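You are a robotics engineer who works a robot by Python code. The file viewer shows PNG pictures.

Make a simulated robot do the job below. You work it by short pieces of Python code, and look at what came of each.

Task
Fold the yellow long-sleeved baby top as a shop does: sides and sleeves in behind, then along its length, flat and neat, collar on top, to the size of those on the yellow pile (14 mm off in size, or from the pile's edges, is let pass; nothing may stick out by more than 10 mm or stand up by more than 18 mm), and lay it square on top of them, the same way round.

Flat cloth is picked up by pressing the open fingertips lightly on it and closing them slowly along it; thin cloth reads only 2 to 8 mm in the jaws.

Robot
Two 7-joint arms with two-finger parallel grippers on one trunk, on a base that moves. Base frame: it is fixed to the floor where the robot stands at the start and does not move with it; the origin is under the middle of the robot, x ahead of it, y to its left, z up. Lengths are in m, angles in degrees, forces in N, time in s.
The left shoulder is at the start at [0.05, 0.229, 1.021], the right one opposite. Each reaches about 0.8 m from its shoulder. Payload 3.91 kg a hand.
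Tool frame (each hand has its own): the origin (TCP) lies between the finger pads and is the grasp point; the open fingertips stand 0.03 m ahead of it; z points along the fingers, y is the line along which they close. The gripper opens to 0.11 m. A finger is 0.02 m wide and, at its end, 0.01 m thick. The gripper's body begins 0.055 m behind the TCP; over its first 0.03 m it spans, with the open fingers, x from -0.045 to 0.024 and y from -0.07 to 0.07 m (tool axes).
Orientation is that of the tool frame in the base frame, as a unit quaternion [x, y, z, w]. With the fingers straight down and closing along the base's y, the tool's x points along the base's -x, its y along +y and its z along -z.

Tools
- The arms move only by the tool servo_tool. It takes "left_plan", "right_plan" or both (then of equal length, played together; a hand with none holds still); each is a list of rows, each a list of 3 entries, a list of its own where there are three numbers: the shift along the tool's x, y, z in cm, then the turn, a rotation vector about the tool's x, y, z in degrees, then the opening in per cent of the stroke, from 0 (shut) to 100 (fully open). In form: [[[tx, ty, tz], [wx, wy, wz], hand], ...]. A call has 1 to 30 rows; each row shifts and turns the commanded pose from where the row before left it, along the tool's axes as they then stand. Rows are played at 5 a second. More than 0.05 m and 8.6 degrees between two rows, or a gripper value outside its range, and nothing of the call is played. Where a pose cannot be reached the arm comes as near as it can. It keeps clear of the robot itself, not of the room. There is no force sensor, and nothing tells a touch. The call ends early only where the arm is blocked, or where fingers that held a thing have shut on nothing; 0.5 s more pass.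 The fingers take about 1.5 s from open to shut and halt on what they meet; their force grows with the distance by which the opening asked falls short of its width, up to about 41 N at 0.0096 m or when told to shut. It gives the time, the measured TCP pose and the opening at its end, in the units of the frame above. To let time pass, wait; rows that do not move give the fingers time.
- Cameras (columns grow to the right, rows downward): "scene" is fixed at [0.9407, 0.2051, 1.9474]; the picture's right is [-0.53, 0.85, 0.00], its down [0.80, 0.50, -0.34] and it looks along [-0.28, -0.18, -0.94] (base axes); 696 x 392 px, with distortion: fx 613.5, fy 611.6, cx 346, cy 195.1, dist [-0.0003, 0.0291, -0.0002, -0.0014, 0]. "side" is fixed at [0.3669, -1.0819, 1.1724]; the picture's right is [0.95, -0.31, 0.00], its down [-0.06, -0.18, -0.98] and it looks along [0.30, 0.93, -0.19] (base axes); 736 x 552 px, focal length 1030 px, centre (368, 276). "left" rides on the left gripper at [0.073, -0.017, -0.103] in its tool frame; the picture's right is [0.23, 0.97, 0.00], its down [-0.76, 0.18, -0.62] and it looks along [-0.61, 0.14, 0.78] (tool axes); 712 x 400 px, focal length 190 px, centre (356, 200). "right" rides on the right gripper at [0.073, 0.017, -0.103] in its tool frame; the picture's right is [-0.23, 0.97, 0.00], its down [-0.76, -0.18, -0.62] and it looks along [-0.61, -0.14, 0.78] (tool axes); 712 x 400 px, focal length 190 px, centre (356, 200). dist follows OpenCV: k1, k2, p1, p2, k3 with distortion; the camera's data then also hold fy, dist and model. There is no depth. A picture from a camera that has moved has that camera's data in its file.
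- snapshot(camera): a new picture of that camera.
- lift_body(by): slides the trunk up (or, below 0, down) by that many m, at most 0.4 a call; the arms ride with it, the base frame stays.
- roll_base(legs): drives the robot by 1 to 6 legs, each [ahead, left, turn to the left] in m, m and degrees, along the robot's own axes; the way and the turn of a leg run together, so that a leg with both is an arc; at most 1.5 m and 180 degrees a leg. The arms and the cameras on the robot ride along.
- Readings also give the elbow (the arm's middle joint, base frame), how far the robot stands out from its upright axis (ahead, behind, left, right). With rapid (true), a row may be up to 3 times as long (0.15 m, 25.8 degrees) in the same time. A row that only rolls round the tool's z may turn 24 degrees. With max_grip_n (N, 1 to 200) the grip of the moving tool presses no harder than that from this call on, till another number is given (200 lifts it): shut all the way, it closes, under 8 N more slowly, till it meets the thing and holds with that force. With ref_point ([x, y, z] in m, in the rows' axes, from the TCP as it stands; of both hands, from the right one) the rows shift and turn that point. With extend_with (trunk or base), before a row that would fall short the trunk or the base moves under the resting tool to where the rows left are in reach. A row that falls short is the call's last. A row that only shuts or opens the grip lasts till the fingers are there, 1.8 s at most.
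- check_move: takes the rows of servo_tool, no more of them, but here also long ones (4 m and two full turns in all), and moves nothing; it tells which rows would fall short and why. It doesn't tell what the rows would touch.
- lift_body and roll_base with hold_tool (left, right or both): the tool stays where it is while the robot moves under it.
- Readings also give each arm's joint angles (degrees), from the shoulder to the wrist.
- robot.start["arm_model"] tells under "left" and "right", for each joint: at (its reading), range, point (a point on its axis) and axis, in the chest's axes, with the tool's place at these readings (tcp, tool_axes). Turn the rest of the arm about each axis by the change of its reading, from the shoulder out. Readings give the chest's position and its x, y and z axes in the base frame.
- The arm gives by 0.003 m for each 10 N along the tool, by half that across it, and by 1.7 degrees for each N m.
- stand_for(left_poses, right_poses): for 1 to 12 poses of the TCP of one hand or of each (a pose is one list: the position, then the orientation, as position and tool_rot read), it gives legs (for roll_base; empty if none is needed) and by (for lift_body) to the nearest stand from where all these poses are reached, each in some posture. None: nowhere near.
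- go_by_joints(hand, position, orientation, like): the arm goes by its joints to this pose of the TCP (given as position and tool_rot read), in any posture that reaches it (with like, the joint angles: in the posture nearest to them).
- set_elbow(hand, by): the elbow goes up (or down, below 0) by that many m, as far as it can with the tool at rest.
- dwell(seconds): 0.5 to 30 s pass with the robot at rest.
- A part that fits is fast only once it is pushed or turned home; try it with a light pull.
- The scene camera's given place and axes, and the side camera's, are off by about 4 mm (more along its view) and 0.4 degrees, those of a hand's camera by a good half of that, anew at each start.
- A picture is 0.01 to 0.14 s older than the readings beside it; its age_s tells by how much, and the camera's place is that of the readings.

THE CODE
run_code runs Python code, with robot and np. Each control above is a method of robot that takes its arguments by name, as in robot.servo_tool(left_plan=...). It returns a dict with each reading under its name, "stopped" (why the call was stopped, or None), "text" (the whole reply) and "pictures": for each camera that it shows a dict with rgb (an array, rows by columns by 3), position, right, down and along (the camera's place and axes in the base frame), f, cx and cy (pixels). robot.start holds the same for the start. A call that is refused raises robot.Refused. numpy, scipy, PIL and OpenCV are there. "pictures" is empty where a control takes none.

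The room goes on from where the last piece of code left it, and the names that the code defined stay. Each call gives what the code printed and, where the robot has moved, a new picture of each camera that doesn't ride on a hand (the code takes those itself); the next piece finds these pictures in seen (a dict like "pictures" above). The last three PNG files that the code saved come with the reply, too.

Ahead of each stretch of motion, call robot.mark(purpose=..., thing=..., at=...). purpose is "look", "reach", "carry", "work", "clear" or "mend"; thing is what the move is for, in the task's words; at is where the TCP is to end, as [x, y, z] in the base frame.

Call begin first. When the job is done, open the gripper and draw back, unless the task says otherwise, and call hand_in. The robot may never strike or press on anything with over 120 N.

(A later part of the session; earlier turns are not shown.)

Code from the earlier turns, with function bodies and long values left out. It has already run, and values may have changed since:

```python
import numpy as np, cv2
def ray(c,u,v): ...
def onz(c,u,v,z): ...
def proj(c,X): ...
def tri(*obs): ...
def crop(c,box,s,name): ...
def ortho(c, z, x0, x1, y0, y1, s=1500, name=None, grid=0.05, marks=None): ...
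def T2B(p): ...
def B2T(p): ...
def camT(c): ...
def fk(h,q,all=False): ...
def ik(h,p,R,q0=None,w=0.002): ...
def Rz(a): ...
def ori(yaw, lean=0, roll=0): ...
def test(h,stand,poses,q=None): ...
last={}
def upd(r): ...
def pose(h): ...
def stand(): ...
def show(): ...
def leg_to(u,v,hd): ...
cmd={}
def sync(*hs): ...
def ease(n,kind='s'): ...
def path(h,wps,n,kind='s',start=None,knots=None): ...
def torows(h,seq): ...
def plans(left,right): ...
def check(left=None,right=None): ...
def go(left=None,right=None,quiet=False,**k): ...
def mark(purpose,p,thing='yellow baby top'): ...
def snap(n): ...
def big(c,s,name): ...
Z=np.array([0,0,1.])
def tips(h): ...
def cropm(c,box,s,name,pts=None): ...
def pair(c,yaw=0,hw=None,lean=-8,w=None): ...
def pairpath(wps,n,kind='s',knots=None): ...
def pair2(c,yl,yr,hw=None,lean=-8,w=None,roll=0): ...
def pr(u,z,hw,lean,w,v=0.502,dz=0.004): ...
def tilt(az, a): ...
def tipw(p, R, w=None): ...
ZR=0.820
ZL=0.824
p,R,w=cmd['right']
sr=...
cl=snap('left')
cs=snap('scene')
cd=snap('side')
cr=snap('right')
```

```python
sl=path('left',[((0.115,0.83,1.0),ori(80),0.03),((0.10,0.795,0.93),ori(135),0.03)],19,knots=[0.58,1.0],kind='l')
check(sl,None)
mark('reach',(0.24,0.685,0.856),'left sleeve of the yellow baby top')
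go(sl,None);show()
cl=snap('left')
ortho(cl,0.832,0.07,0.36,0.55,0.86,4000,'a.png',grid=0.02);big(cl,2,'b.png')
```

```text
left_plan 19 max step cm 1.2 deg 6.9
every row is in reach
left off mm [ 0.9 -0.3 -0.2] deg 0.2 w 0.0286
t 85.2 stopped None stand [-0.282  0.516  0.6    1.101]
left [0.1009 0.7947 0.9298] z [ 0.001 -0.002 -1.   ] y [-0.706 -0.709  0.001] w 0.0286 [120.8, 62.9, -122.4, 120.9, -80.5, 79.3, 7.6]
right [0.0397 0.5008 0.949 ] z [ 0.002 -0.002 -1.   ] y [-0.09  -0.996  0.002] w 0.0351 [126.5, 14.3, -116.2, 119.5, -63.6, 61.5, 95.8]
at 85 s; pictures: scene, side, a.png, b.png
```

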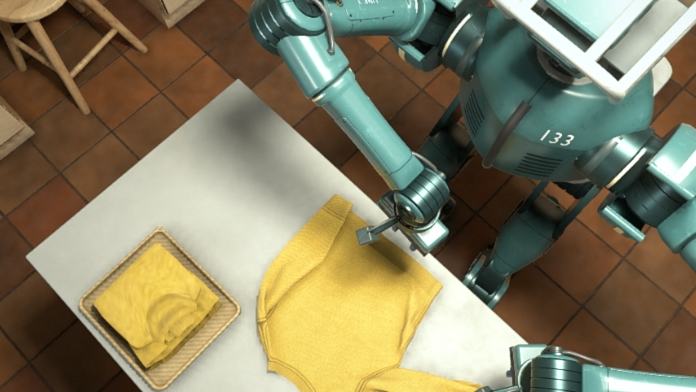

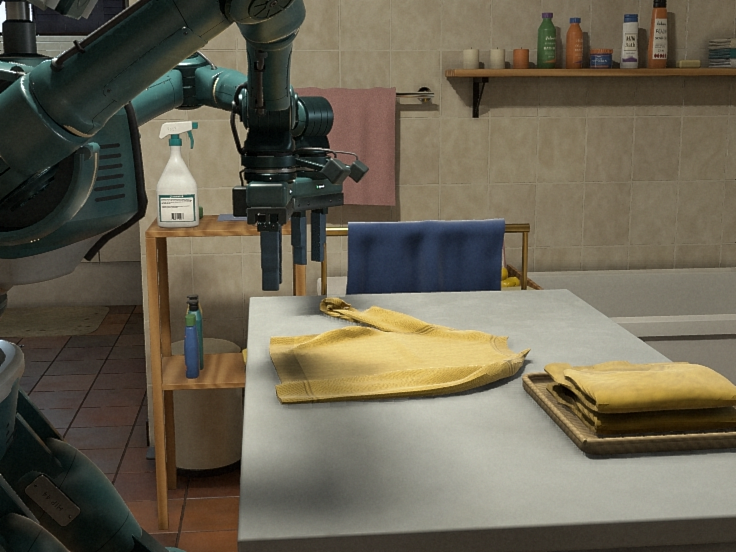

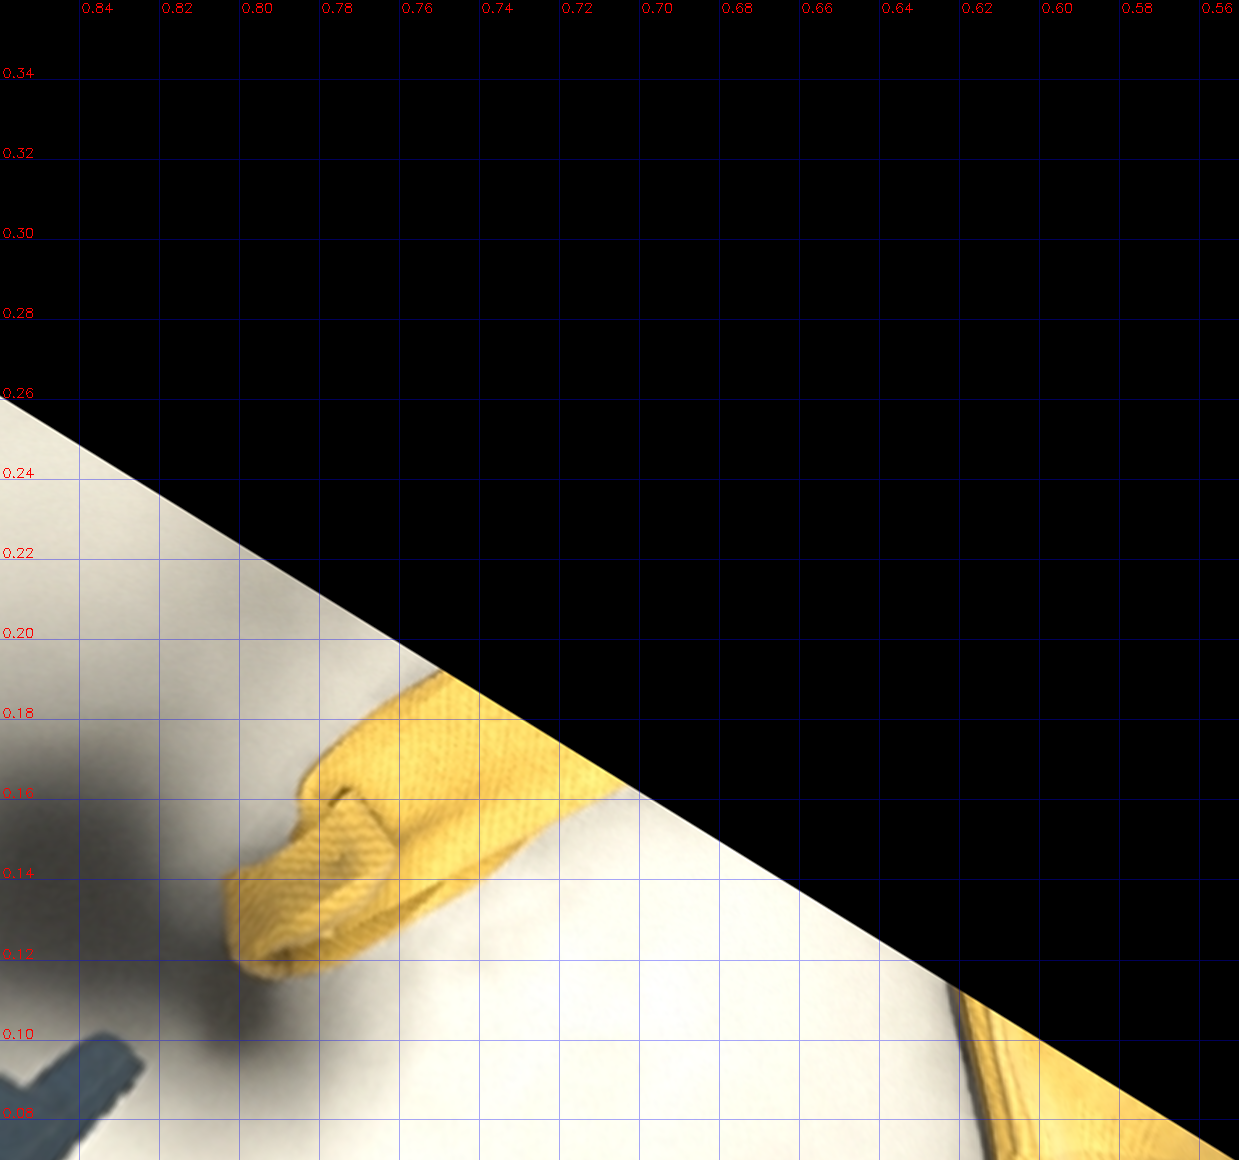

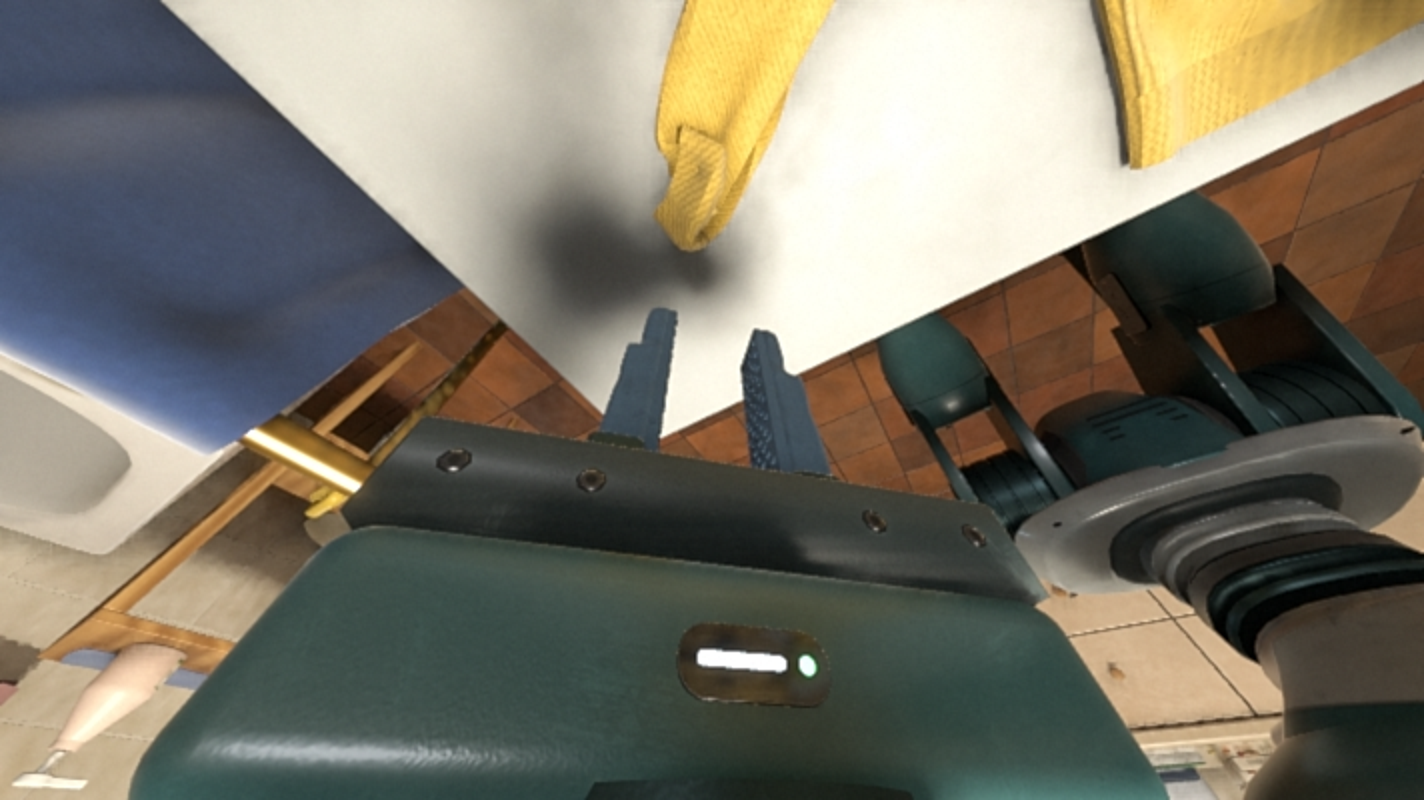

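```python
sl=path('left',[((0.185,0.73,0.915),ori(146),0.03)],6)
go(sl,None)
cl2=snap('left')
ortho(cl2,0.832,0.09,0.33,0.57,0.84,4500,'a.png',grid=0.02);cropm(cl2,(200,0,520,240),4,'b.png')
```

```text
left off mm [ 0.8 -1.1  0.5] deg 0.2 w 0.0286
at 87 s; pictures: scene, side, a.png, b.png
```

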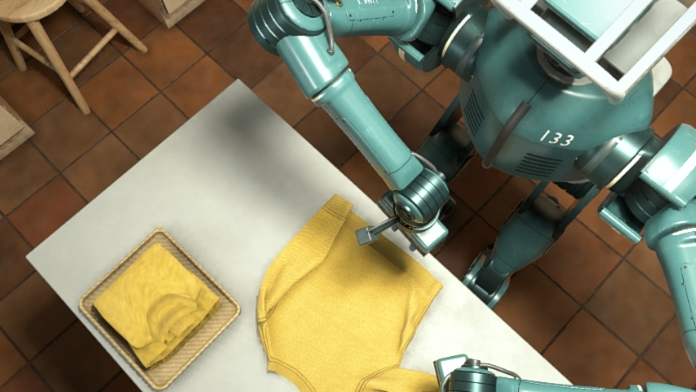

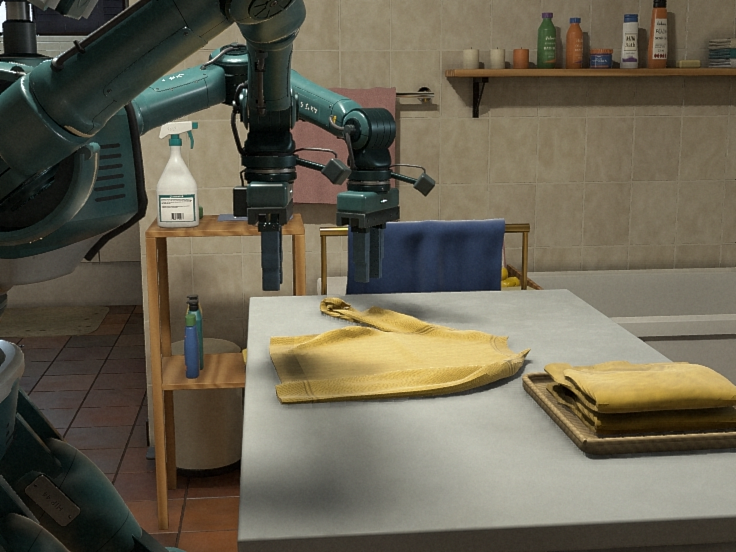

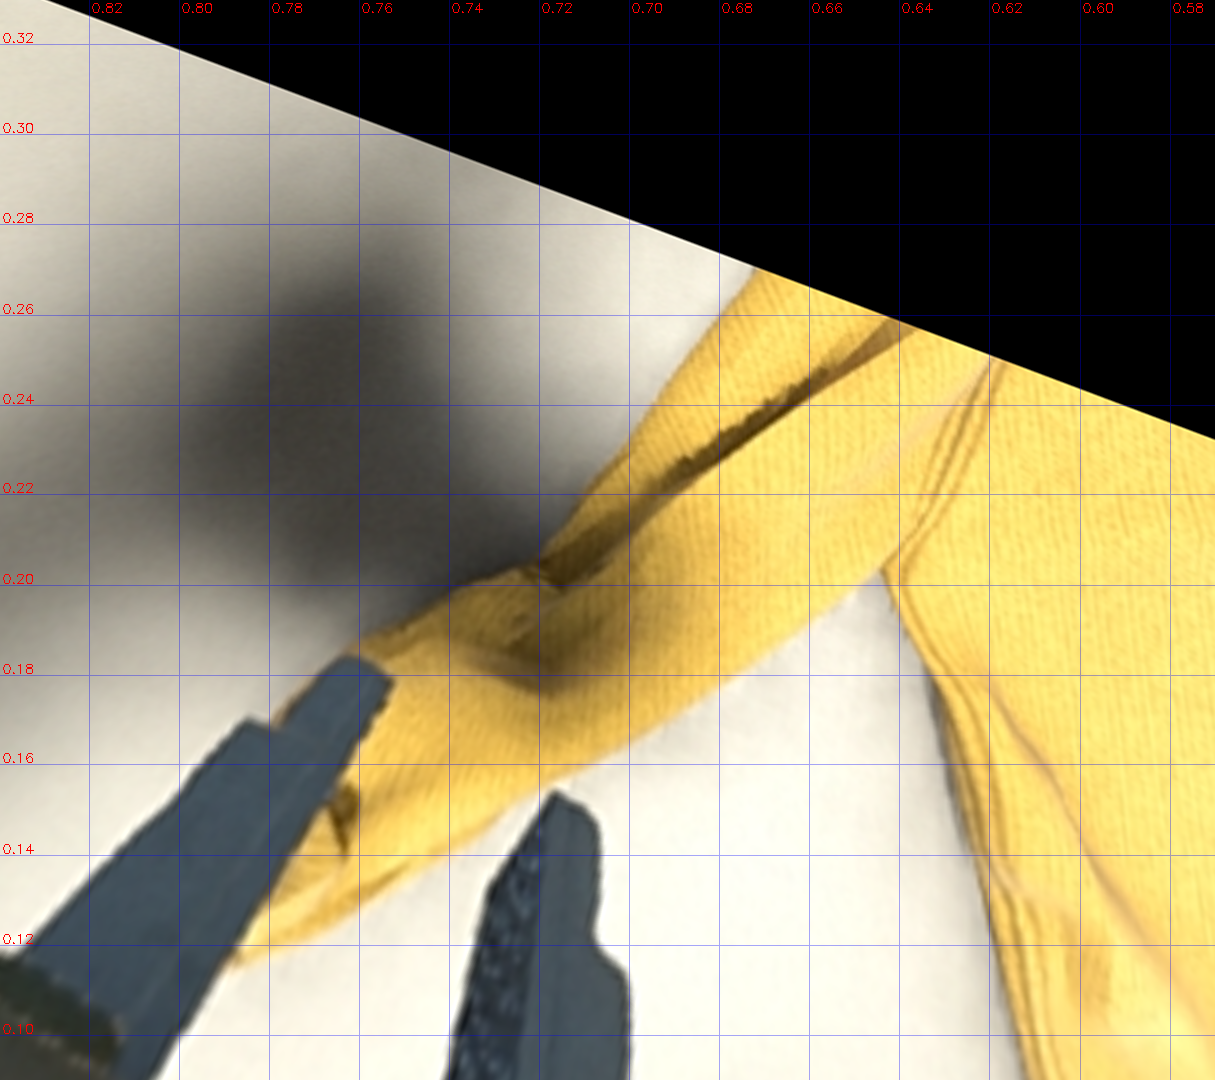

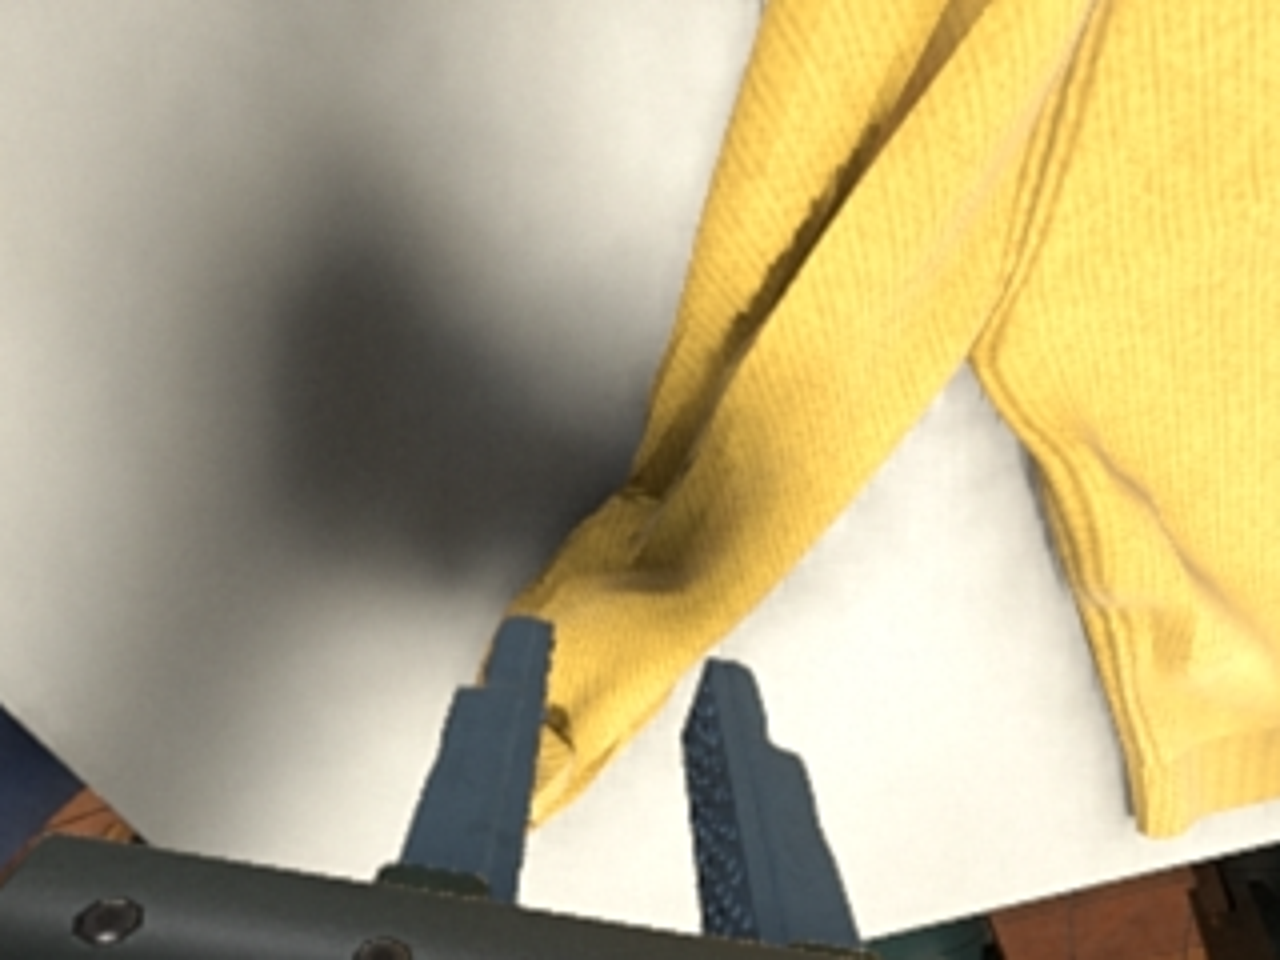

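```python
sl=path('left',[((0.225,0.68,0.903),ori(157),0.04),((0.243,0.663,0.885),ori(162),0.04)],7)
sr=path('right',[((0.05,0.575,0.91),ori(-177),0.03),((0.055,0.598,0.878),ori(-173),0.028)],7)
check(sl,sr)
mark('reach',(0.243,0.663,0.856),'left side of the yellow baby top')
go(sl,sr);show()
cl=snap('left');cr=snap('right')
ortho(cl,0.83,0.15,0.38,0.50,0.76,4000,'a.png',grid=0.02,marks=list(tips('left')))
ortho(cr,0.826,0.0,0.2,0.33,0.68,4000,'b.png',grid=0.02,marks=list(tips('right')))
cropm(cr,(200,0,520,240),4,'c.png')
```

```text
left_plan 7 max step cm 1.7 deg 3.0
right_plan 7 max step cm 2.3 deg 2.2
every row is in reach
left off mm [ 0.6 -0.5  0.4] deg 0.4 w 0.0386
right off mm [ 0.1  1.2 -0.8] deg 0.2 w 0.0293
t 88.5 stopped None stand [-0.282  0.516  0.6    1.101]
left [0.2436 0.6625 0.8854] z [-0.004  0.    -1.   ] y [-0.314 -0.95   0.001] w 0.0386 [104.8, 26.0, -117.6, 82.9, -73.3, 71.5, 32.0]
right [0.0551 0.5992 0.8772] z [ 0.002  0.002 -1.   ] y [ 0.123 -0.992 -0.002] w 0.0293 [113.7, -5.1, -117.2, 100.9, -69.0, 58.7, 87.8]
at 89 s; pictures: scene, side, a.png, b.png, c.png
```

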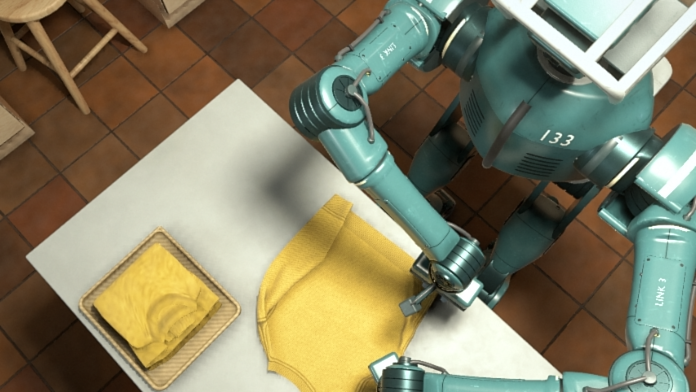

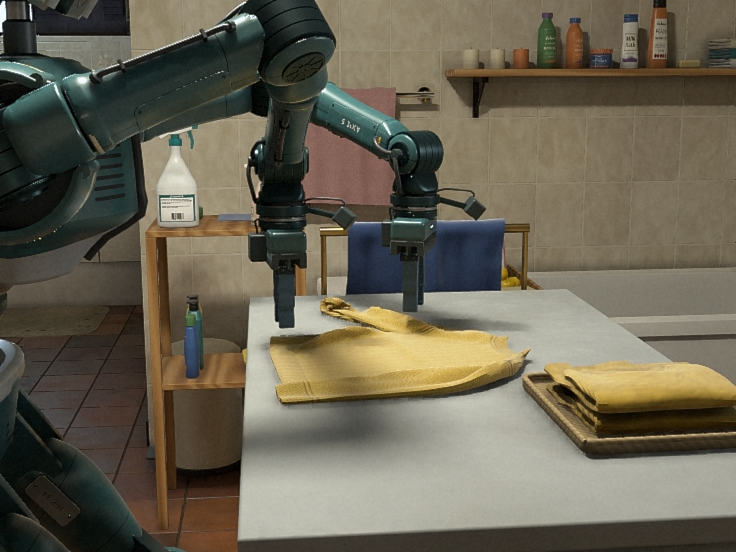

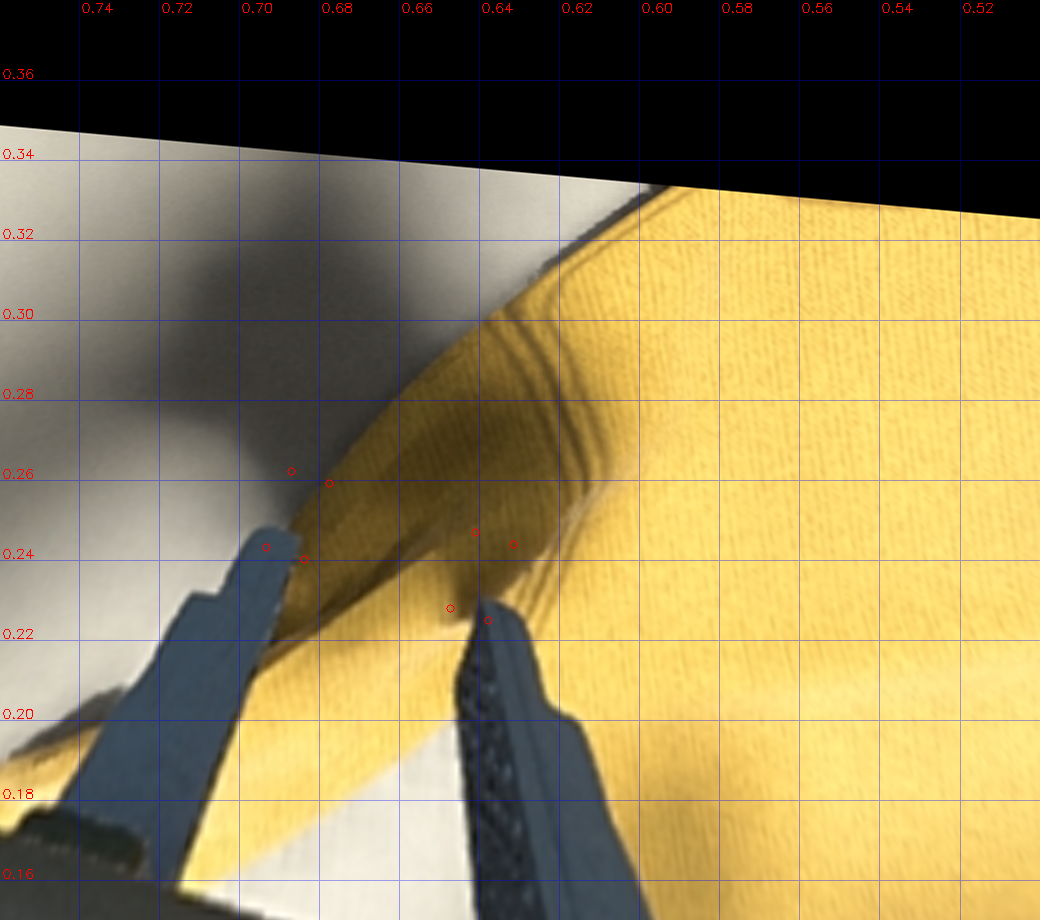

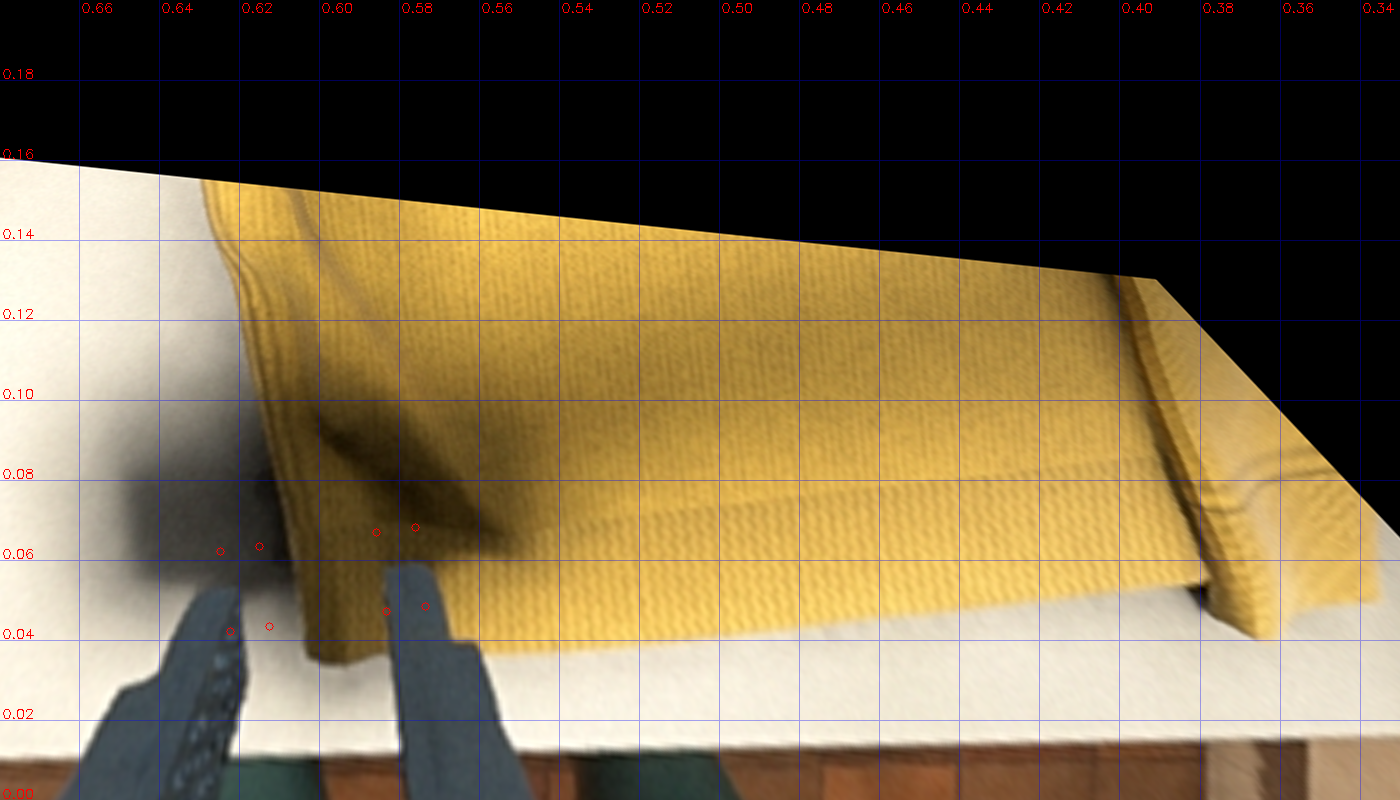

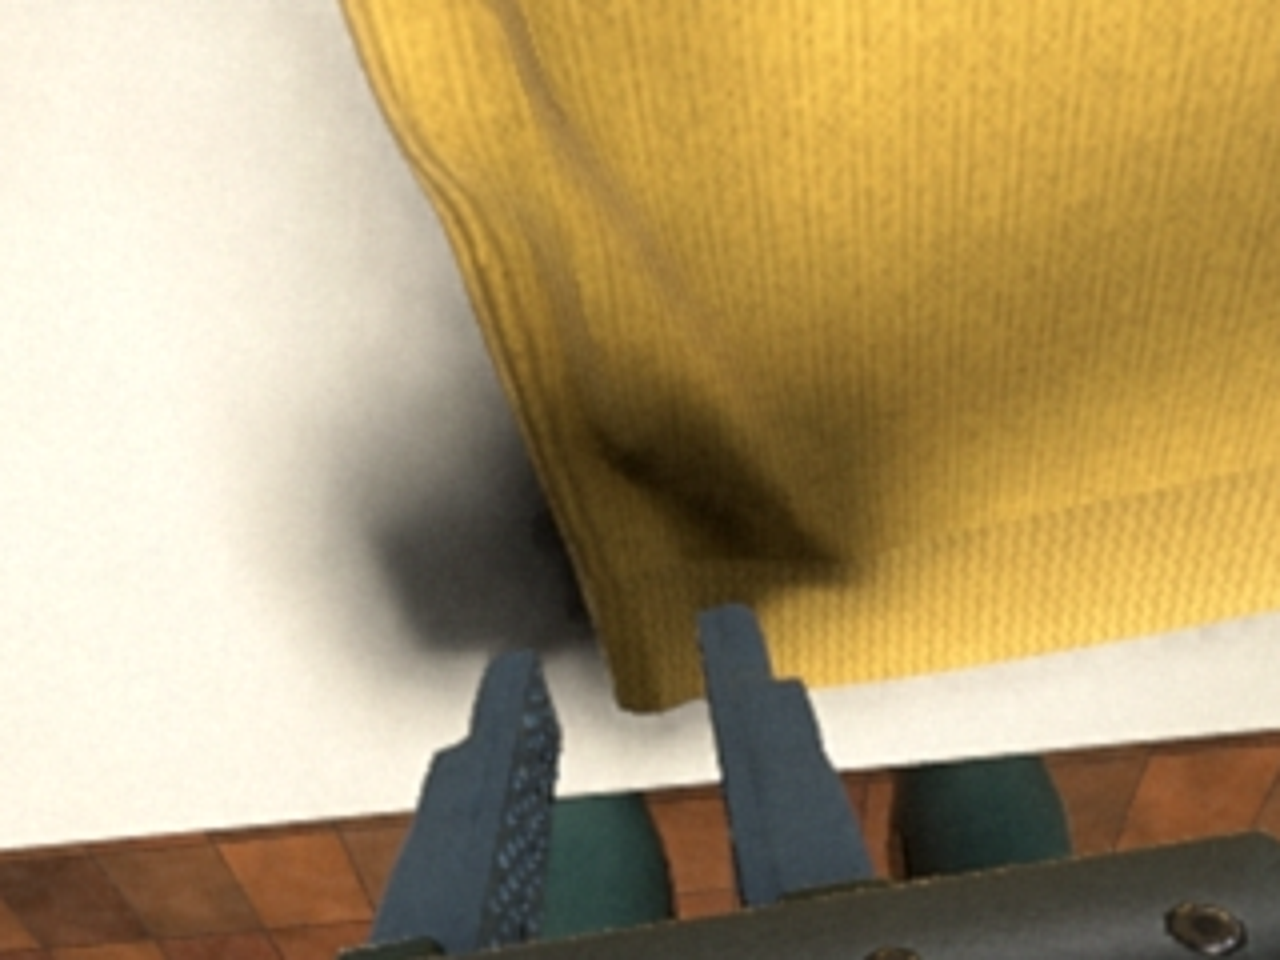

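```python
go(path('left',[((0.242,0.660,0.8535),None,None)],5,'out'),path('right',[((0.056,0.597,0.8495),None,None)],5,'out'));show()
zl=pose('left')[0][2];zr=pose('right')[0][2]
if 0.8548<zl<0.859 and 0.8508<zr<0.8545:
    dl=Rz(72)@np.array([1.,0,0]);dr=Rz(97)@np.array([1.,0,0])
    go(path('left',[(cmd['left'][0]-0.016*dl,None,0.0)],10,'l'),path('right',[(cmd['right'][0]-0.012*dr,None,0.0)],10,'l'));show()
cl=snap('left');cr=snap('right');cd=snap('side')
cropm(cl,(200,0,520,240),4,'a.png');cropm(cr,(200,0,520,240),4,'b.png');cropm(cd,(250,270,550,410),5,'c.png')
```

```text
left off mm [ 1.  -0.3  3.4] deg 0.1 w 0.0385
right off mm [-0.2  0.7  1.4] deg 0.2 w 0.0293
t 89.8 stopped None stand [-0.282  0.516  0.6    1.102]
left [0.243  0.6597 0.8569] z [-0.    -0.002 -1.   ] y [-0.308 -0.951  0.002] w 0.0385 [101.7, 25.1, -118.6, 82.3, -75.4, 68.5, 33.2]
right [0.0558 0.5977 0.8509] z [ 0.004  0.001 -1.   ] y [ 0.123 -0.992 -0.   ] w 0.0293 [111.1, -6.3, -120.0, 100.2, -71.8, 56.2, 88.8]
left off mm [1.7 0.1 3.3] deg 0.3 w 0.0053
right off mm [-0.3  2.5  1.8] deg 0.2 w 0.0024
t 92.1 stopped None stand [-0.282  0.516  0.6    1.101]
left [0.2387 0.6449 0.8568] z [ 0.004 -0.004 -1.   ] y [-0.309 -0.951  0.003] w 0.0053 [101.7, 23.6, -118.2, 82.9, -75.6, 68.4, 35.2]
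right [0.0572 0.5875 0.8513] z [ 0.004  0.001 -1.   ] y [ 0.123 -0.992 -0.   ] w 0.0024 [111.5, -4.6, -120.5, 102.0, -72.3, 55.7, 88.8]
at 93 s; pictures: scene, side, a.png, b.png, c.png
```

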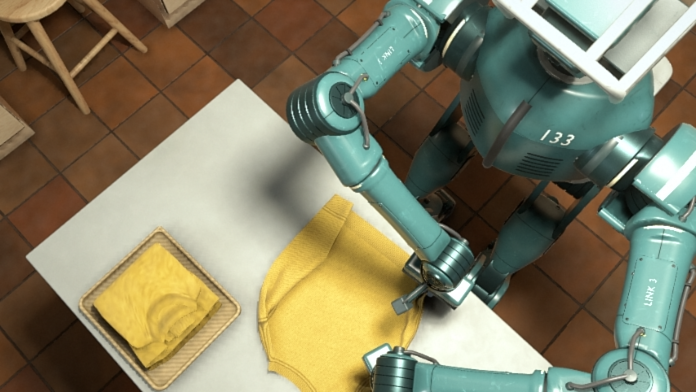

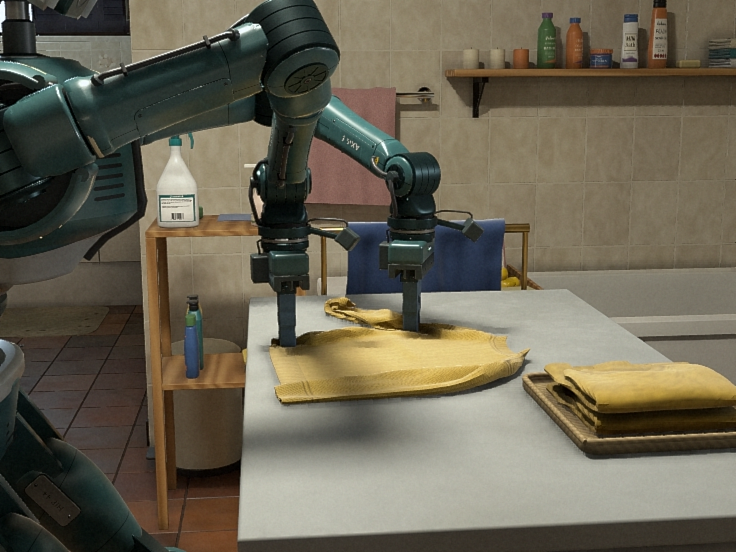

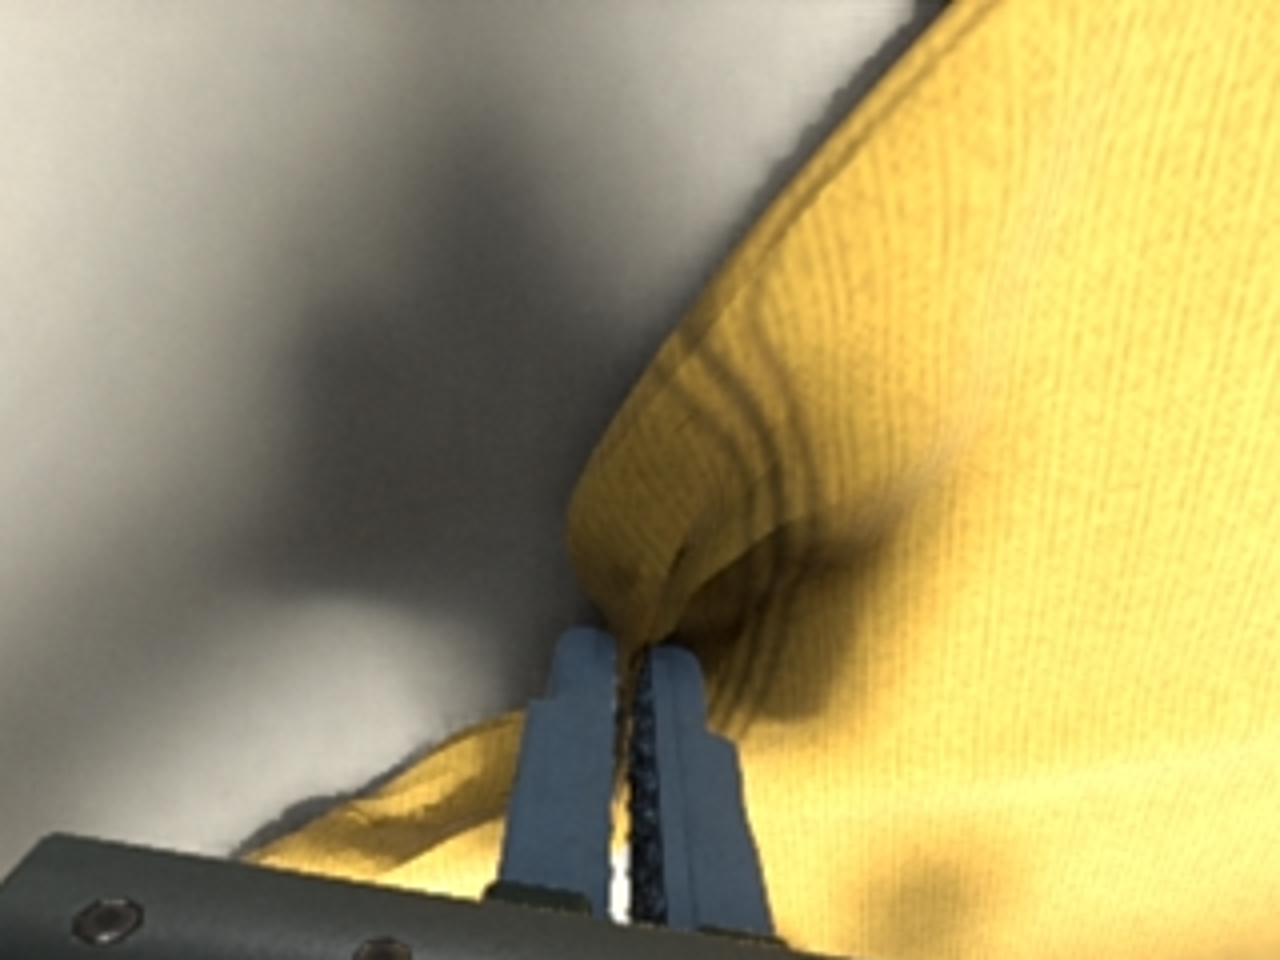

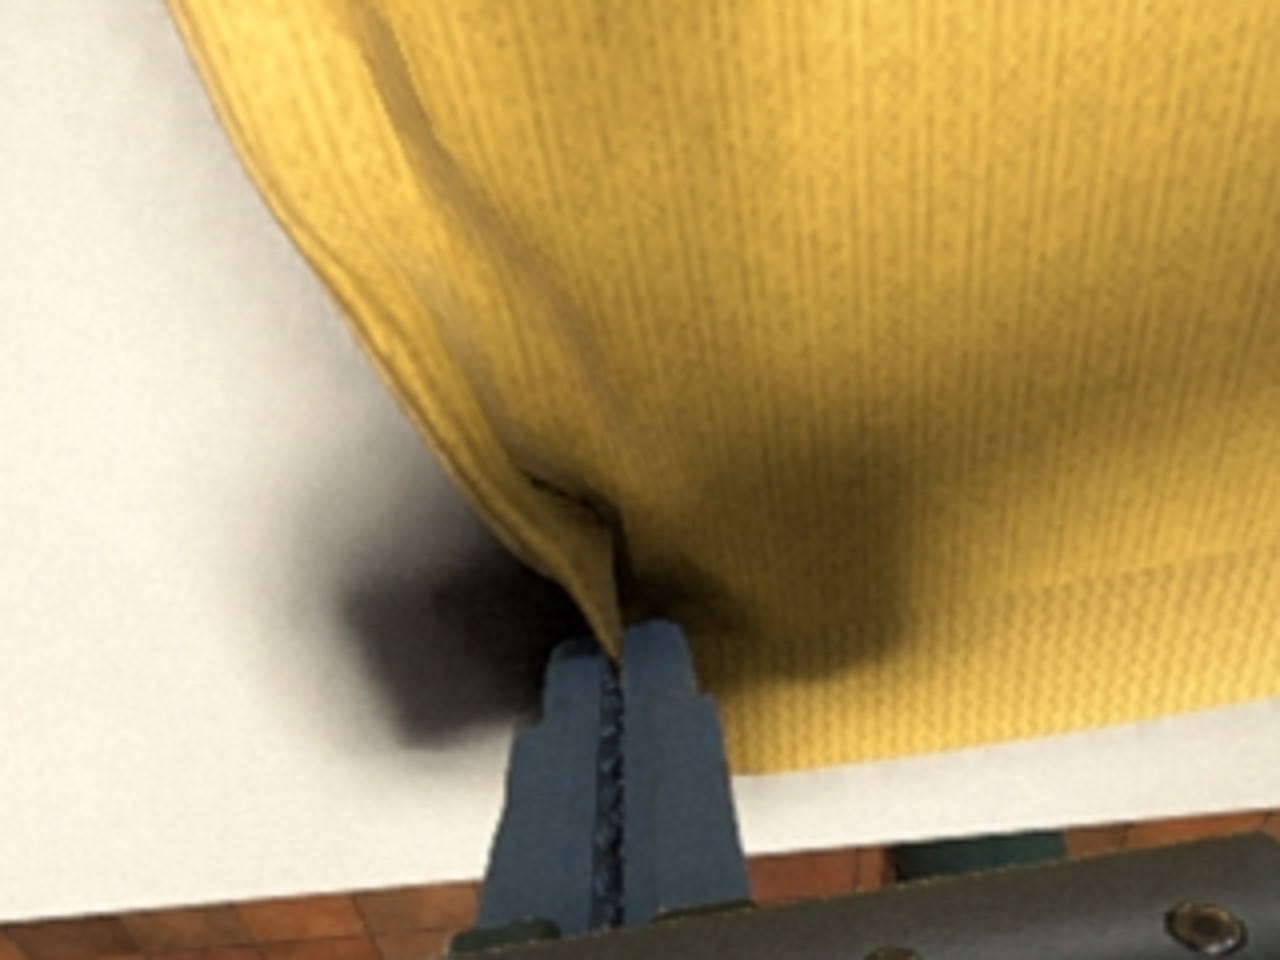

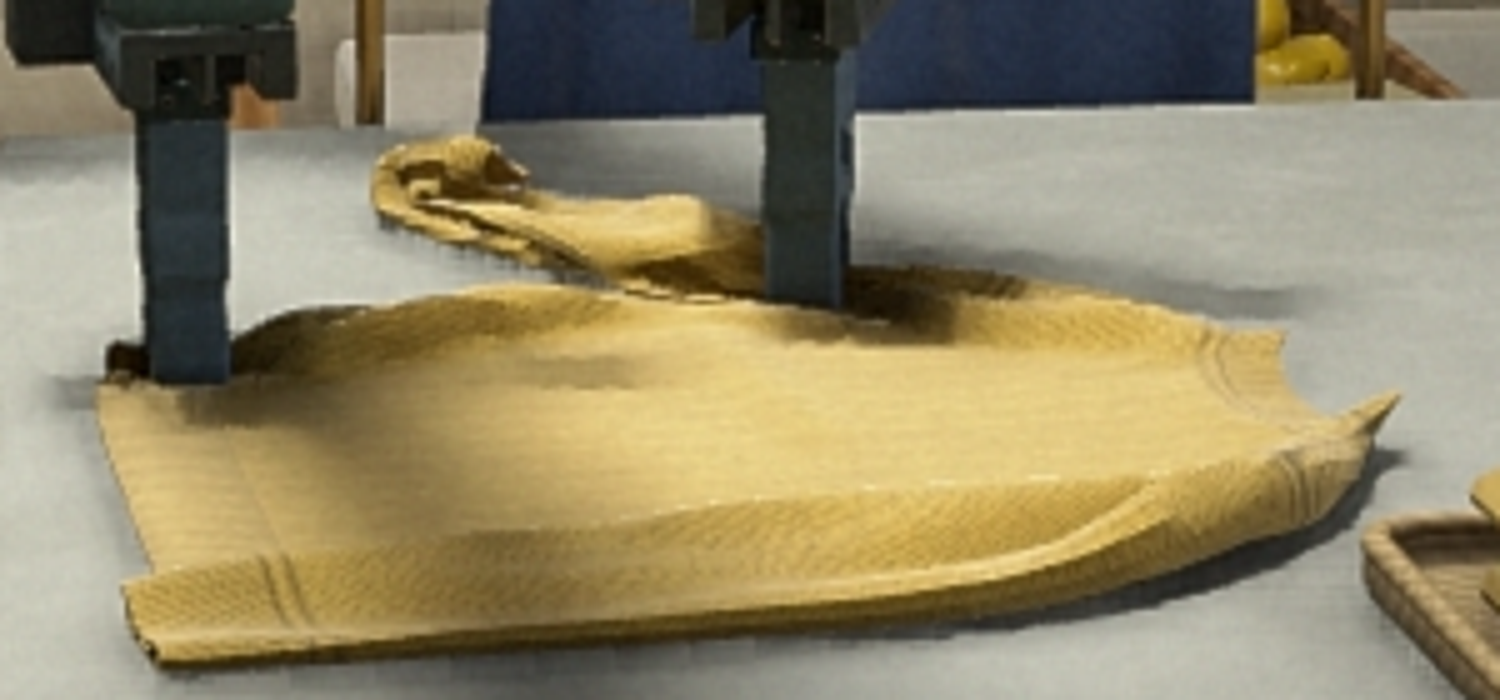

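```python
N=np.array([0.346,0.525,0]);ang=7.0
def G(lat,along,z):
    return N+lat*(Rz(90+ang)@np.array([1.,0,0]))-along*(Rz(ang)@np.array([1.,0,0]))+Z*z
def iG(p):
    d=np.array(p)-N; return np.round([d@(Rz(90+ang)@np.array([1.,0,0])),-d@(Rz(ang)@np.array([1.,0,0]))],4)
kn=[0.3,0.55,0.8,1.0]
sl=path('left',[tipw(G(0.118,0.091,ZL+0.033),ori(165)),tipw(G(0.086,0.090,ZL+0.047),ori(172)),tipw(G(0.054,0.089,ZL+0.038),ori(180)),tipw(G(0.034,0.088,ZL+0.02),ori(187))],14,knots=kn)
sr=path('right',[tipw(G(0.094,0.2795,ZR+0.012),tilt(97,5)@ori(-173)),tipw(G(0.083,0.2795,ZR+0.018),tilt(97,14)@ori(-173)),tipw(G(0.071,0.2795,ZR+0.017),tilt(97,24)@ori(-173)),tipw(G(0.063,0.2795,ZR+0.013),tilt(97,32)@ori(-173))],14,knots=kn)
print(iG(pose('left')[0]),iG(pose('right')[0]))
check(sl,sr)
mark('work',sl[-1][0],'left side of the yellow baby top')
go(sl,sr);show()
cl=snap('left');cr=snap('right');cd=snap('side');cs=snap('scene')
cropm(cl,(120,0,560,260),3,'a.png');cropm(cr,(120,0,560,260),3,'b.png');cropm(cd,(250,270,550,410),5,'c.png')
```

```text
[0.132  0.0919] [0.0973 0.279 ]
left_plan 14 max step cm 1.4 deg 2.9
right_plan 14 max step cm 0.7 deg 3.6
every row is in reach
left off mm [ 0.5 -0.4  0.5] deg 0.3 w 0.0052
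right off mm [-0.4  1.1 -0. ] deg 0.2 w 0.0024
t 96.1 stopped None stand [-0.282  0.516  0.6    1.101]
left [0.255  0.5476 0.8745] z [-0.004 -0.003 -1.   ] y [ 0.121 -0.993  0.002] w 0.0052 [101.5, 6.9, -117.0, 68.2, -68.7, 71.3, 61.4]
right [0.0625 0.5388 0.8584] z [-0.067  0.525 -0.849] y [ 0.102 -0.842 -0.529] w 0.0024 [105.0, 25.1, -122.3, 118.5, -82.0, 29.6, 77.4]
at 97 s; pictures: scene, side, a.png, b.png, c.png
```

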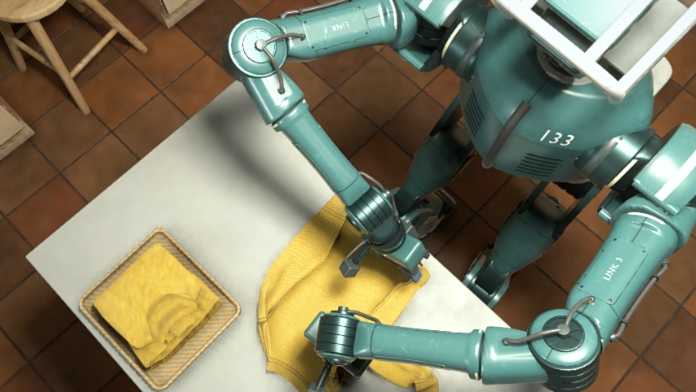

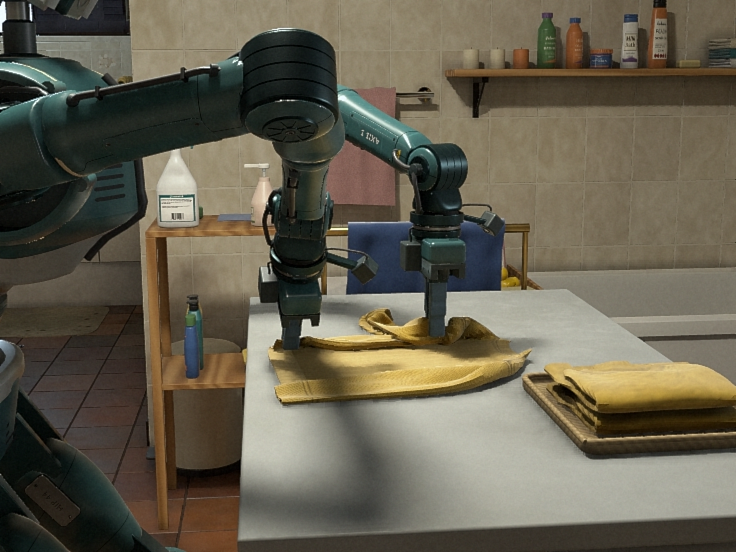

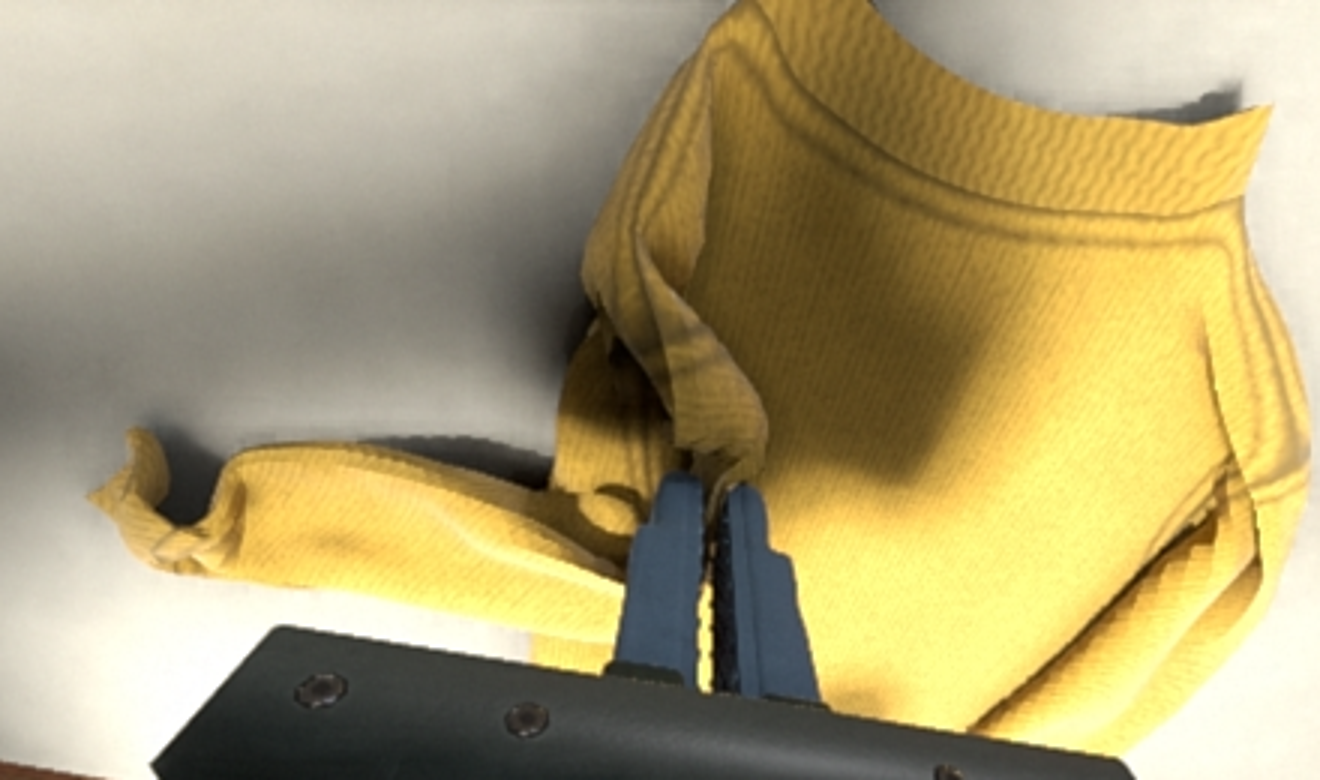

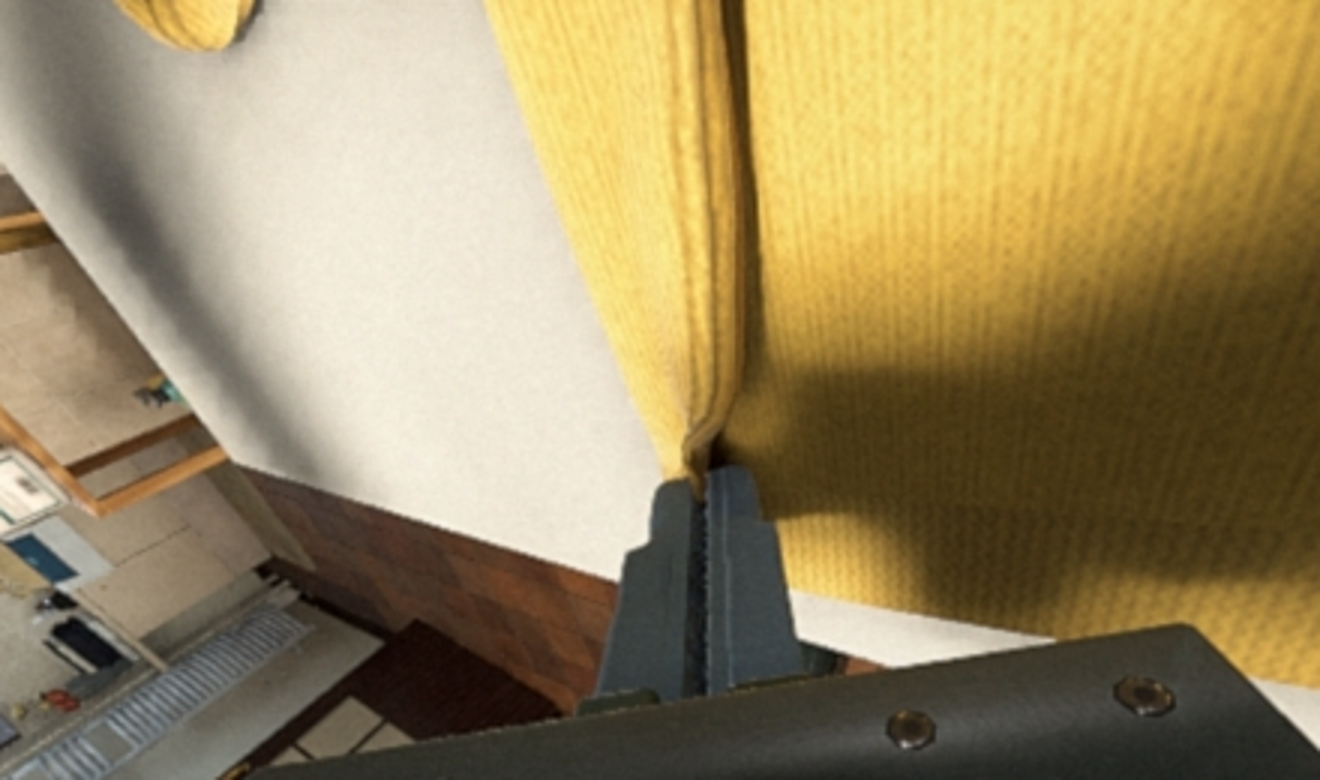

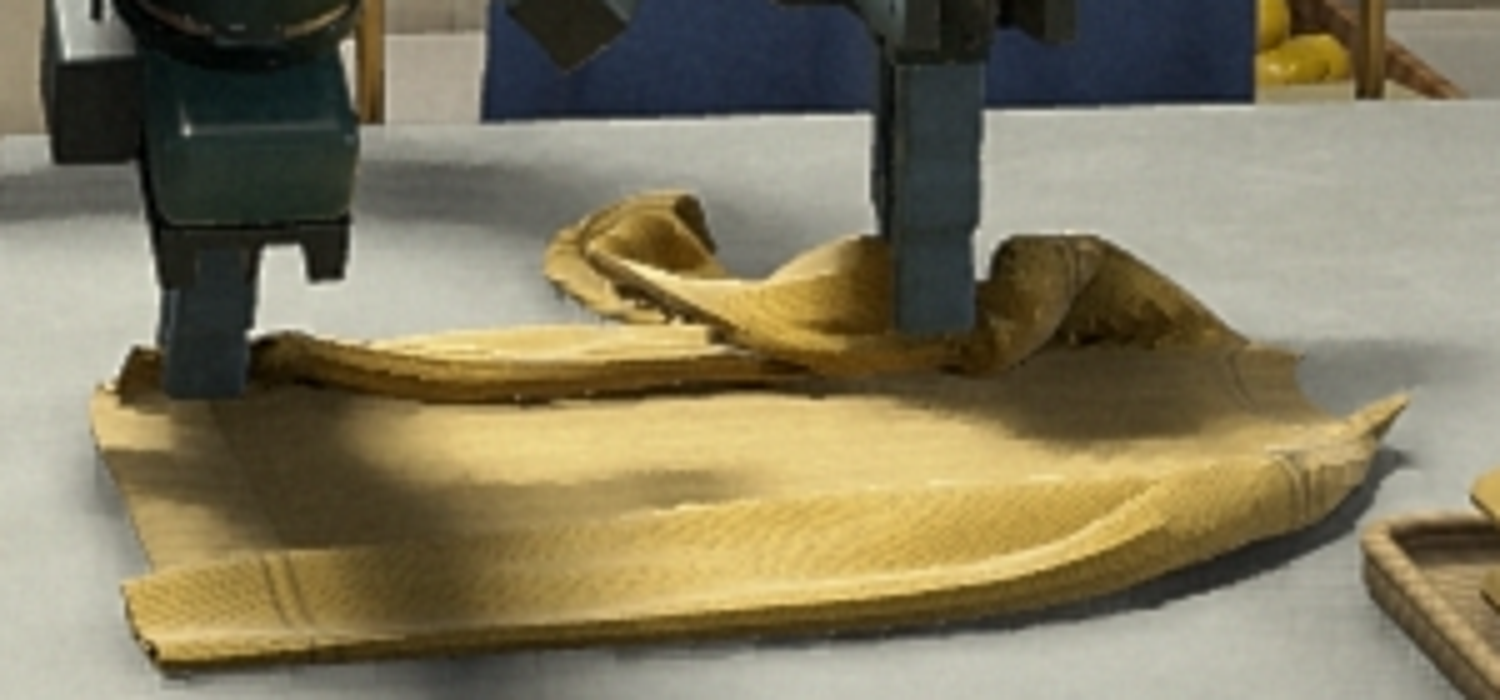

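```python
def camG(c):
    # camera in garment frame: x = -along (toward collar), y = lat
    Rg=Rz(ang);d=dict(c);d['position']=(np.array(c['position'])-N)@Rg
    for k in('right','down','along'): d[k]=np.asarray(c[k])@Rg
    return d
def sceneA(c): # scene camera shifted into the arms' reckoning
    d=dict(c);d['position']=np.array(c['position'])+[0.004,0.006,0.003];return d
a=ortho(camG(cl),0.831,-0.18,0.04,-0.13,0.22,3600,'a.png',grid=0.02)
b=ortho(camG(cr),0.826,-0.36,-0.14,-0.05,0.16,3600,'b.png',grid=0.02)
ortho(camG(sceneA(cs)),0.828,-0.36,0.04,-0.19,0.22,2800,'c.png',grid=0.02)
```

```text
at 97 s; pictures: a.png, b.png, c.png
```

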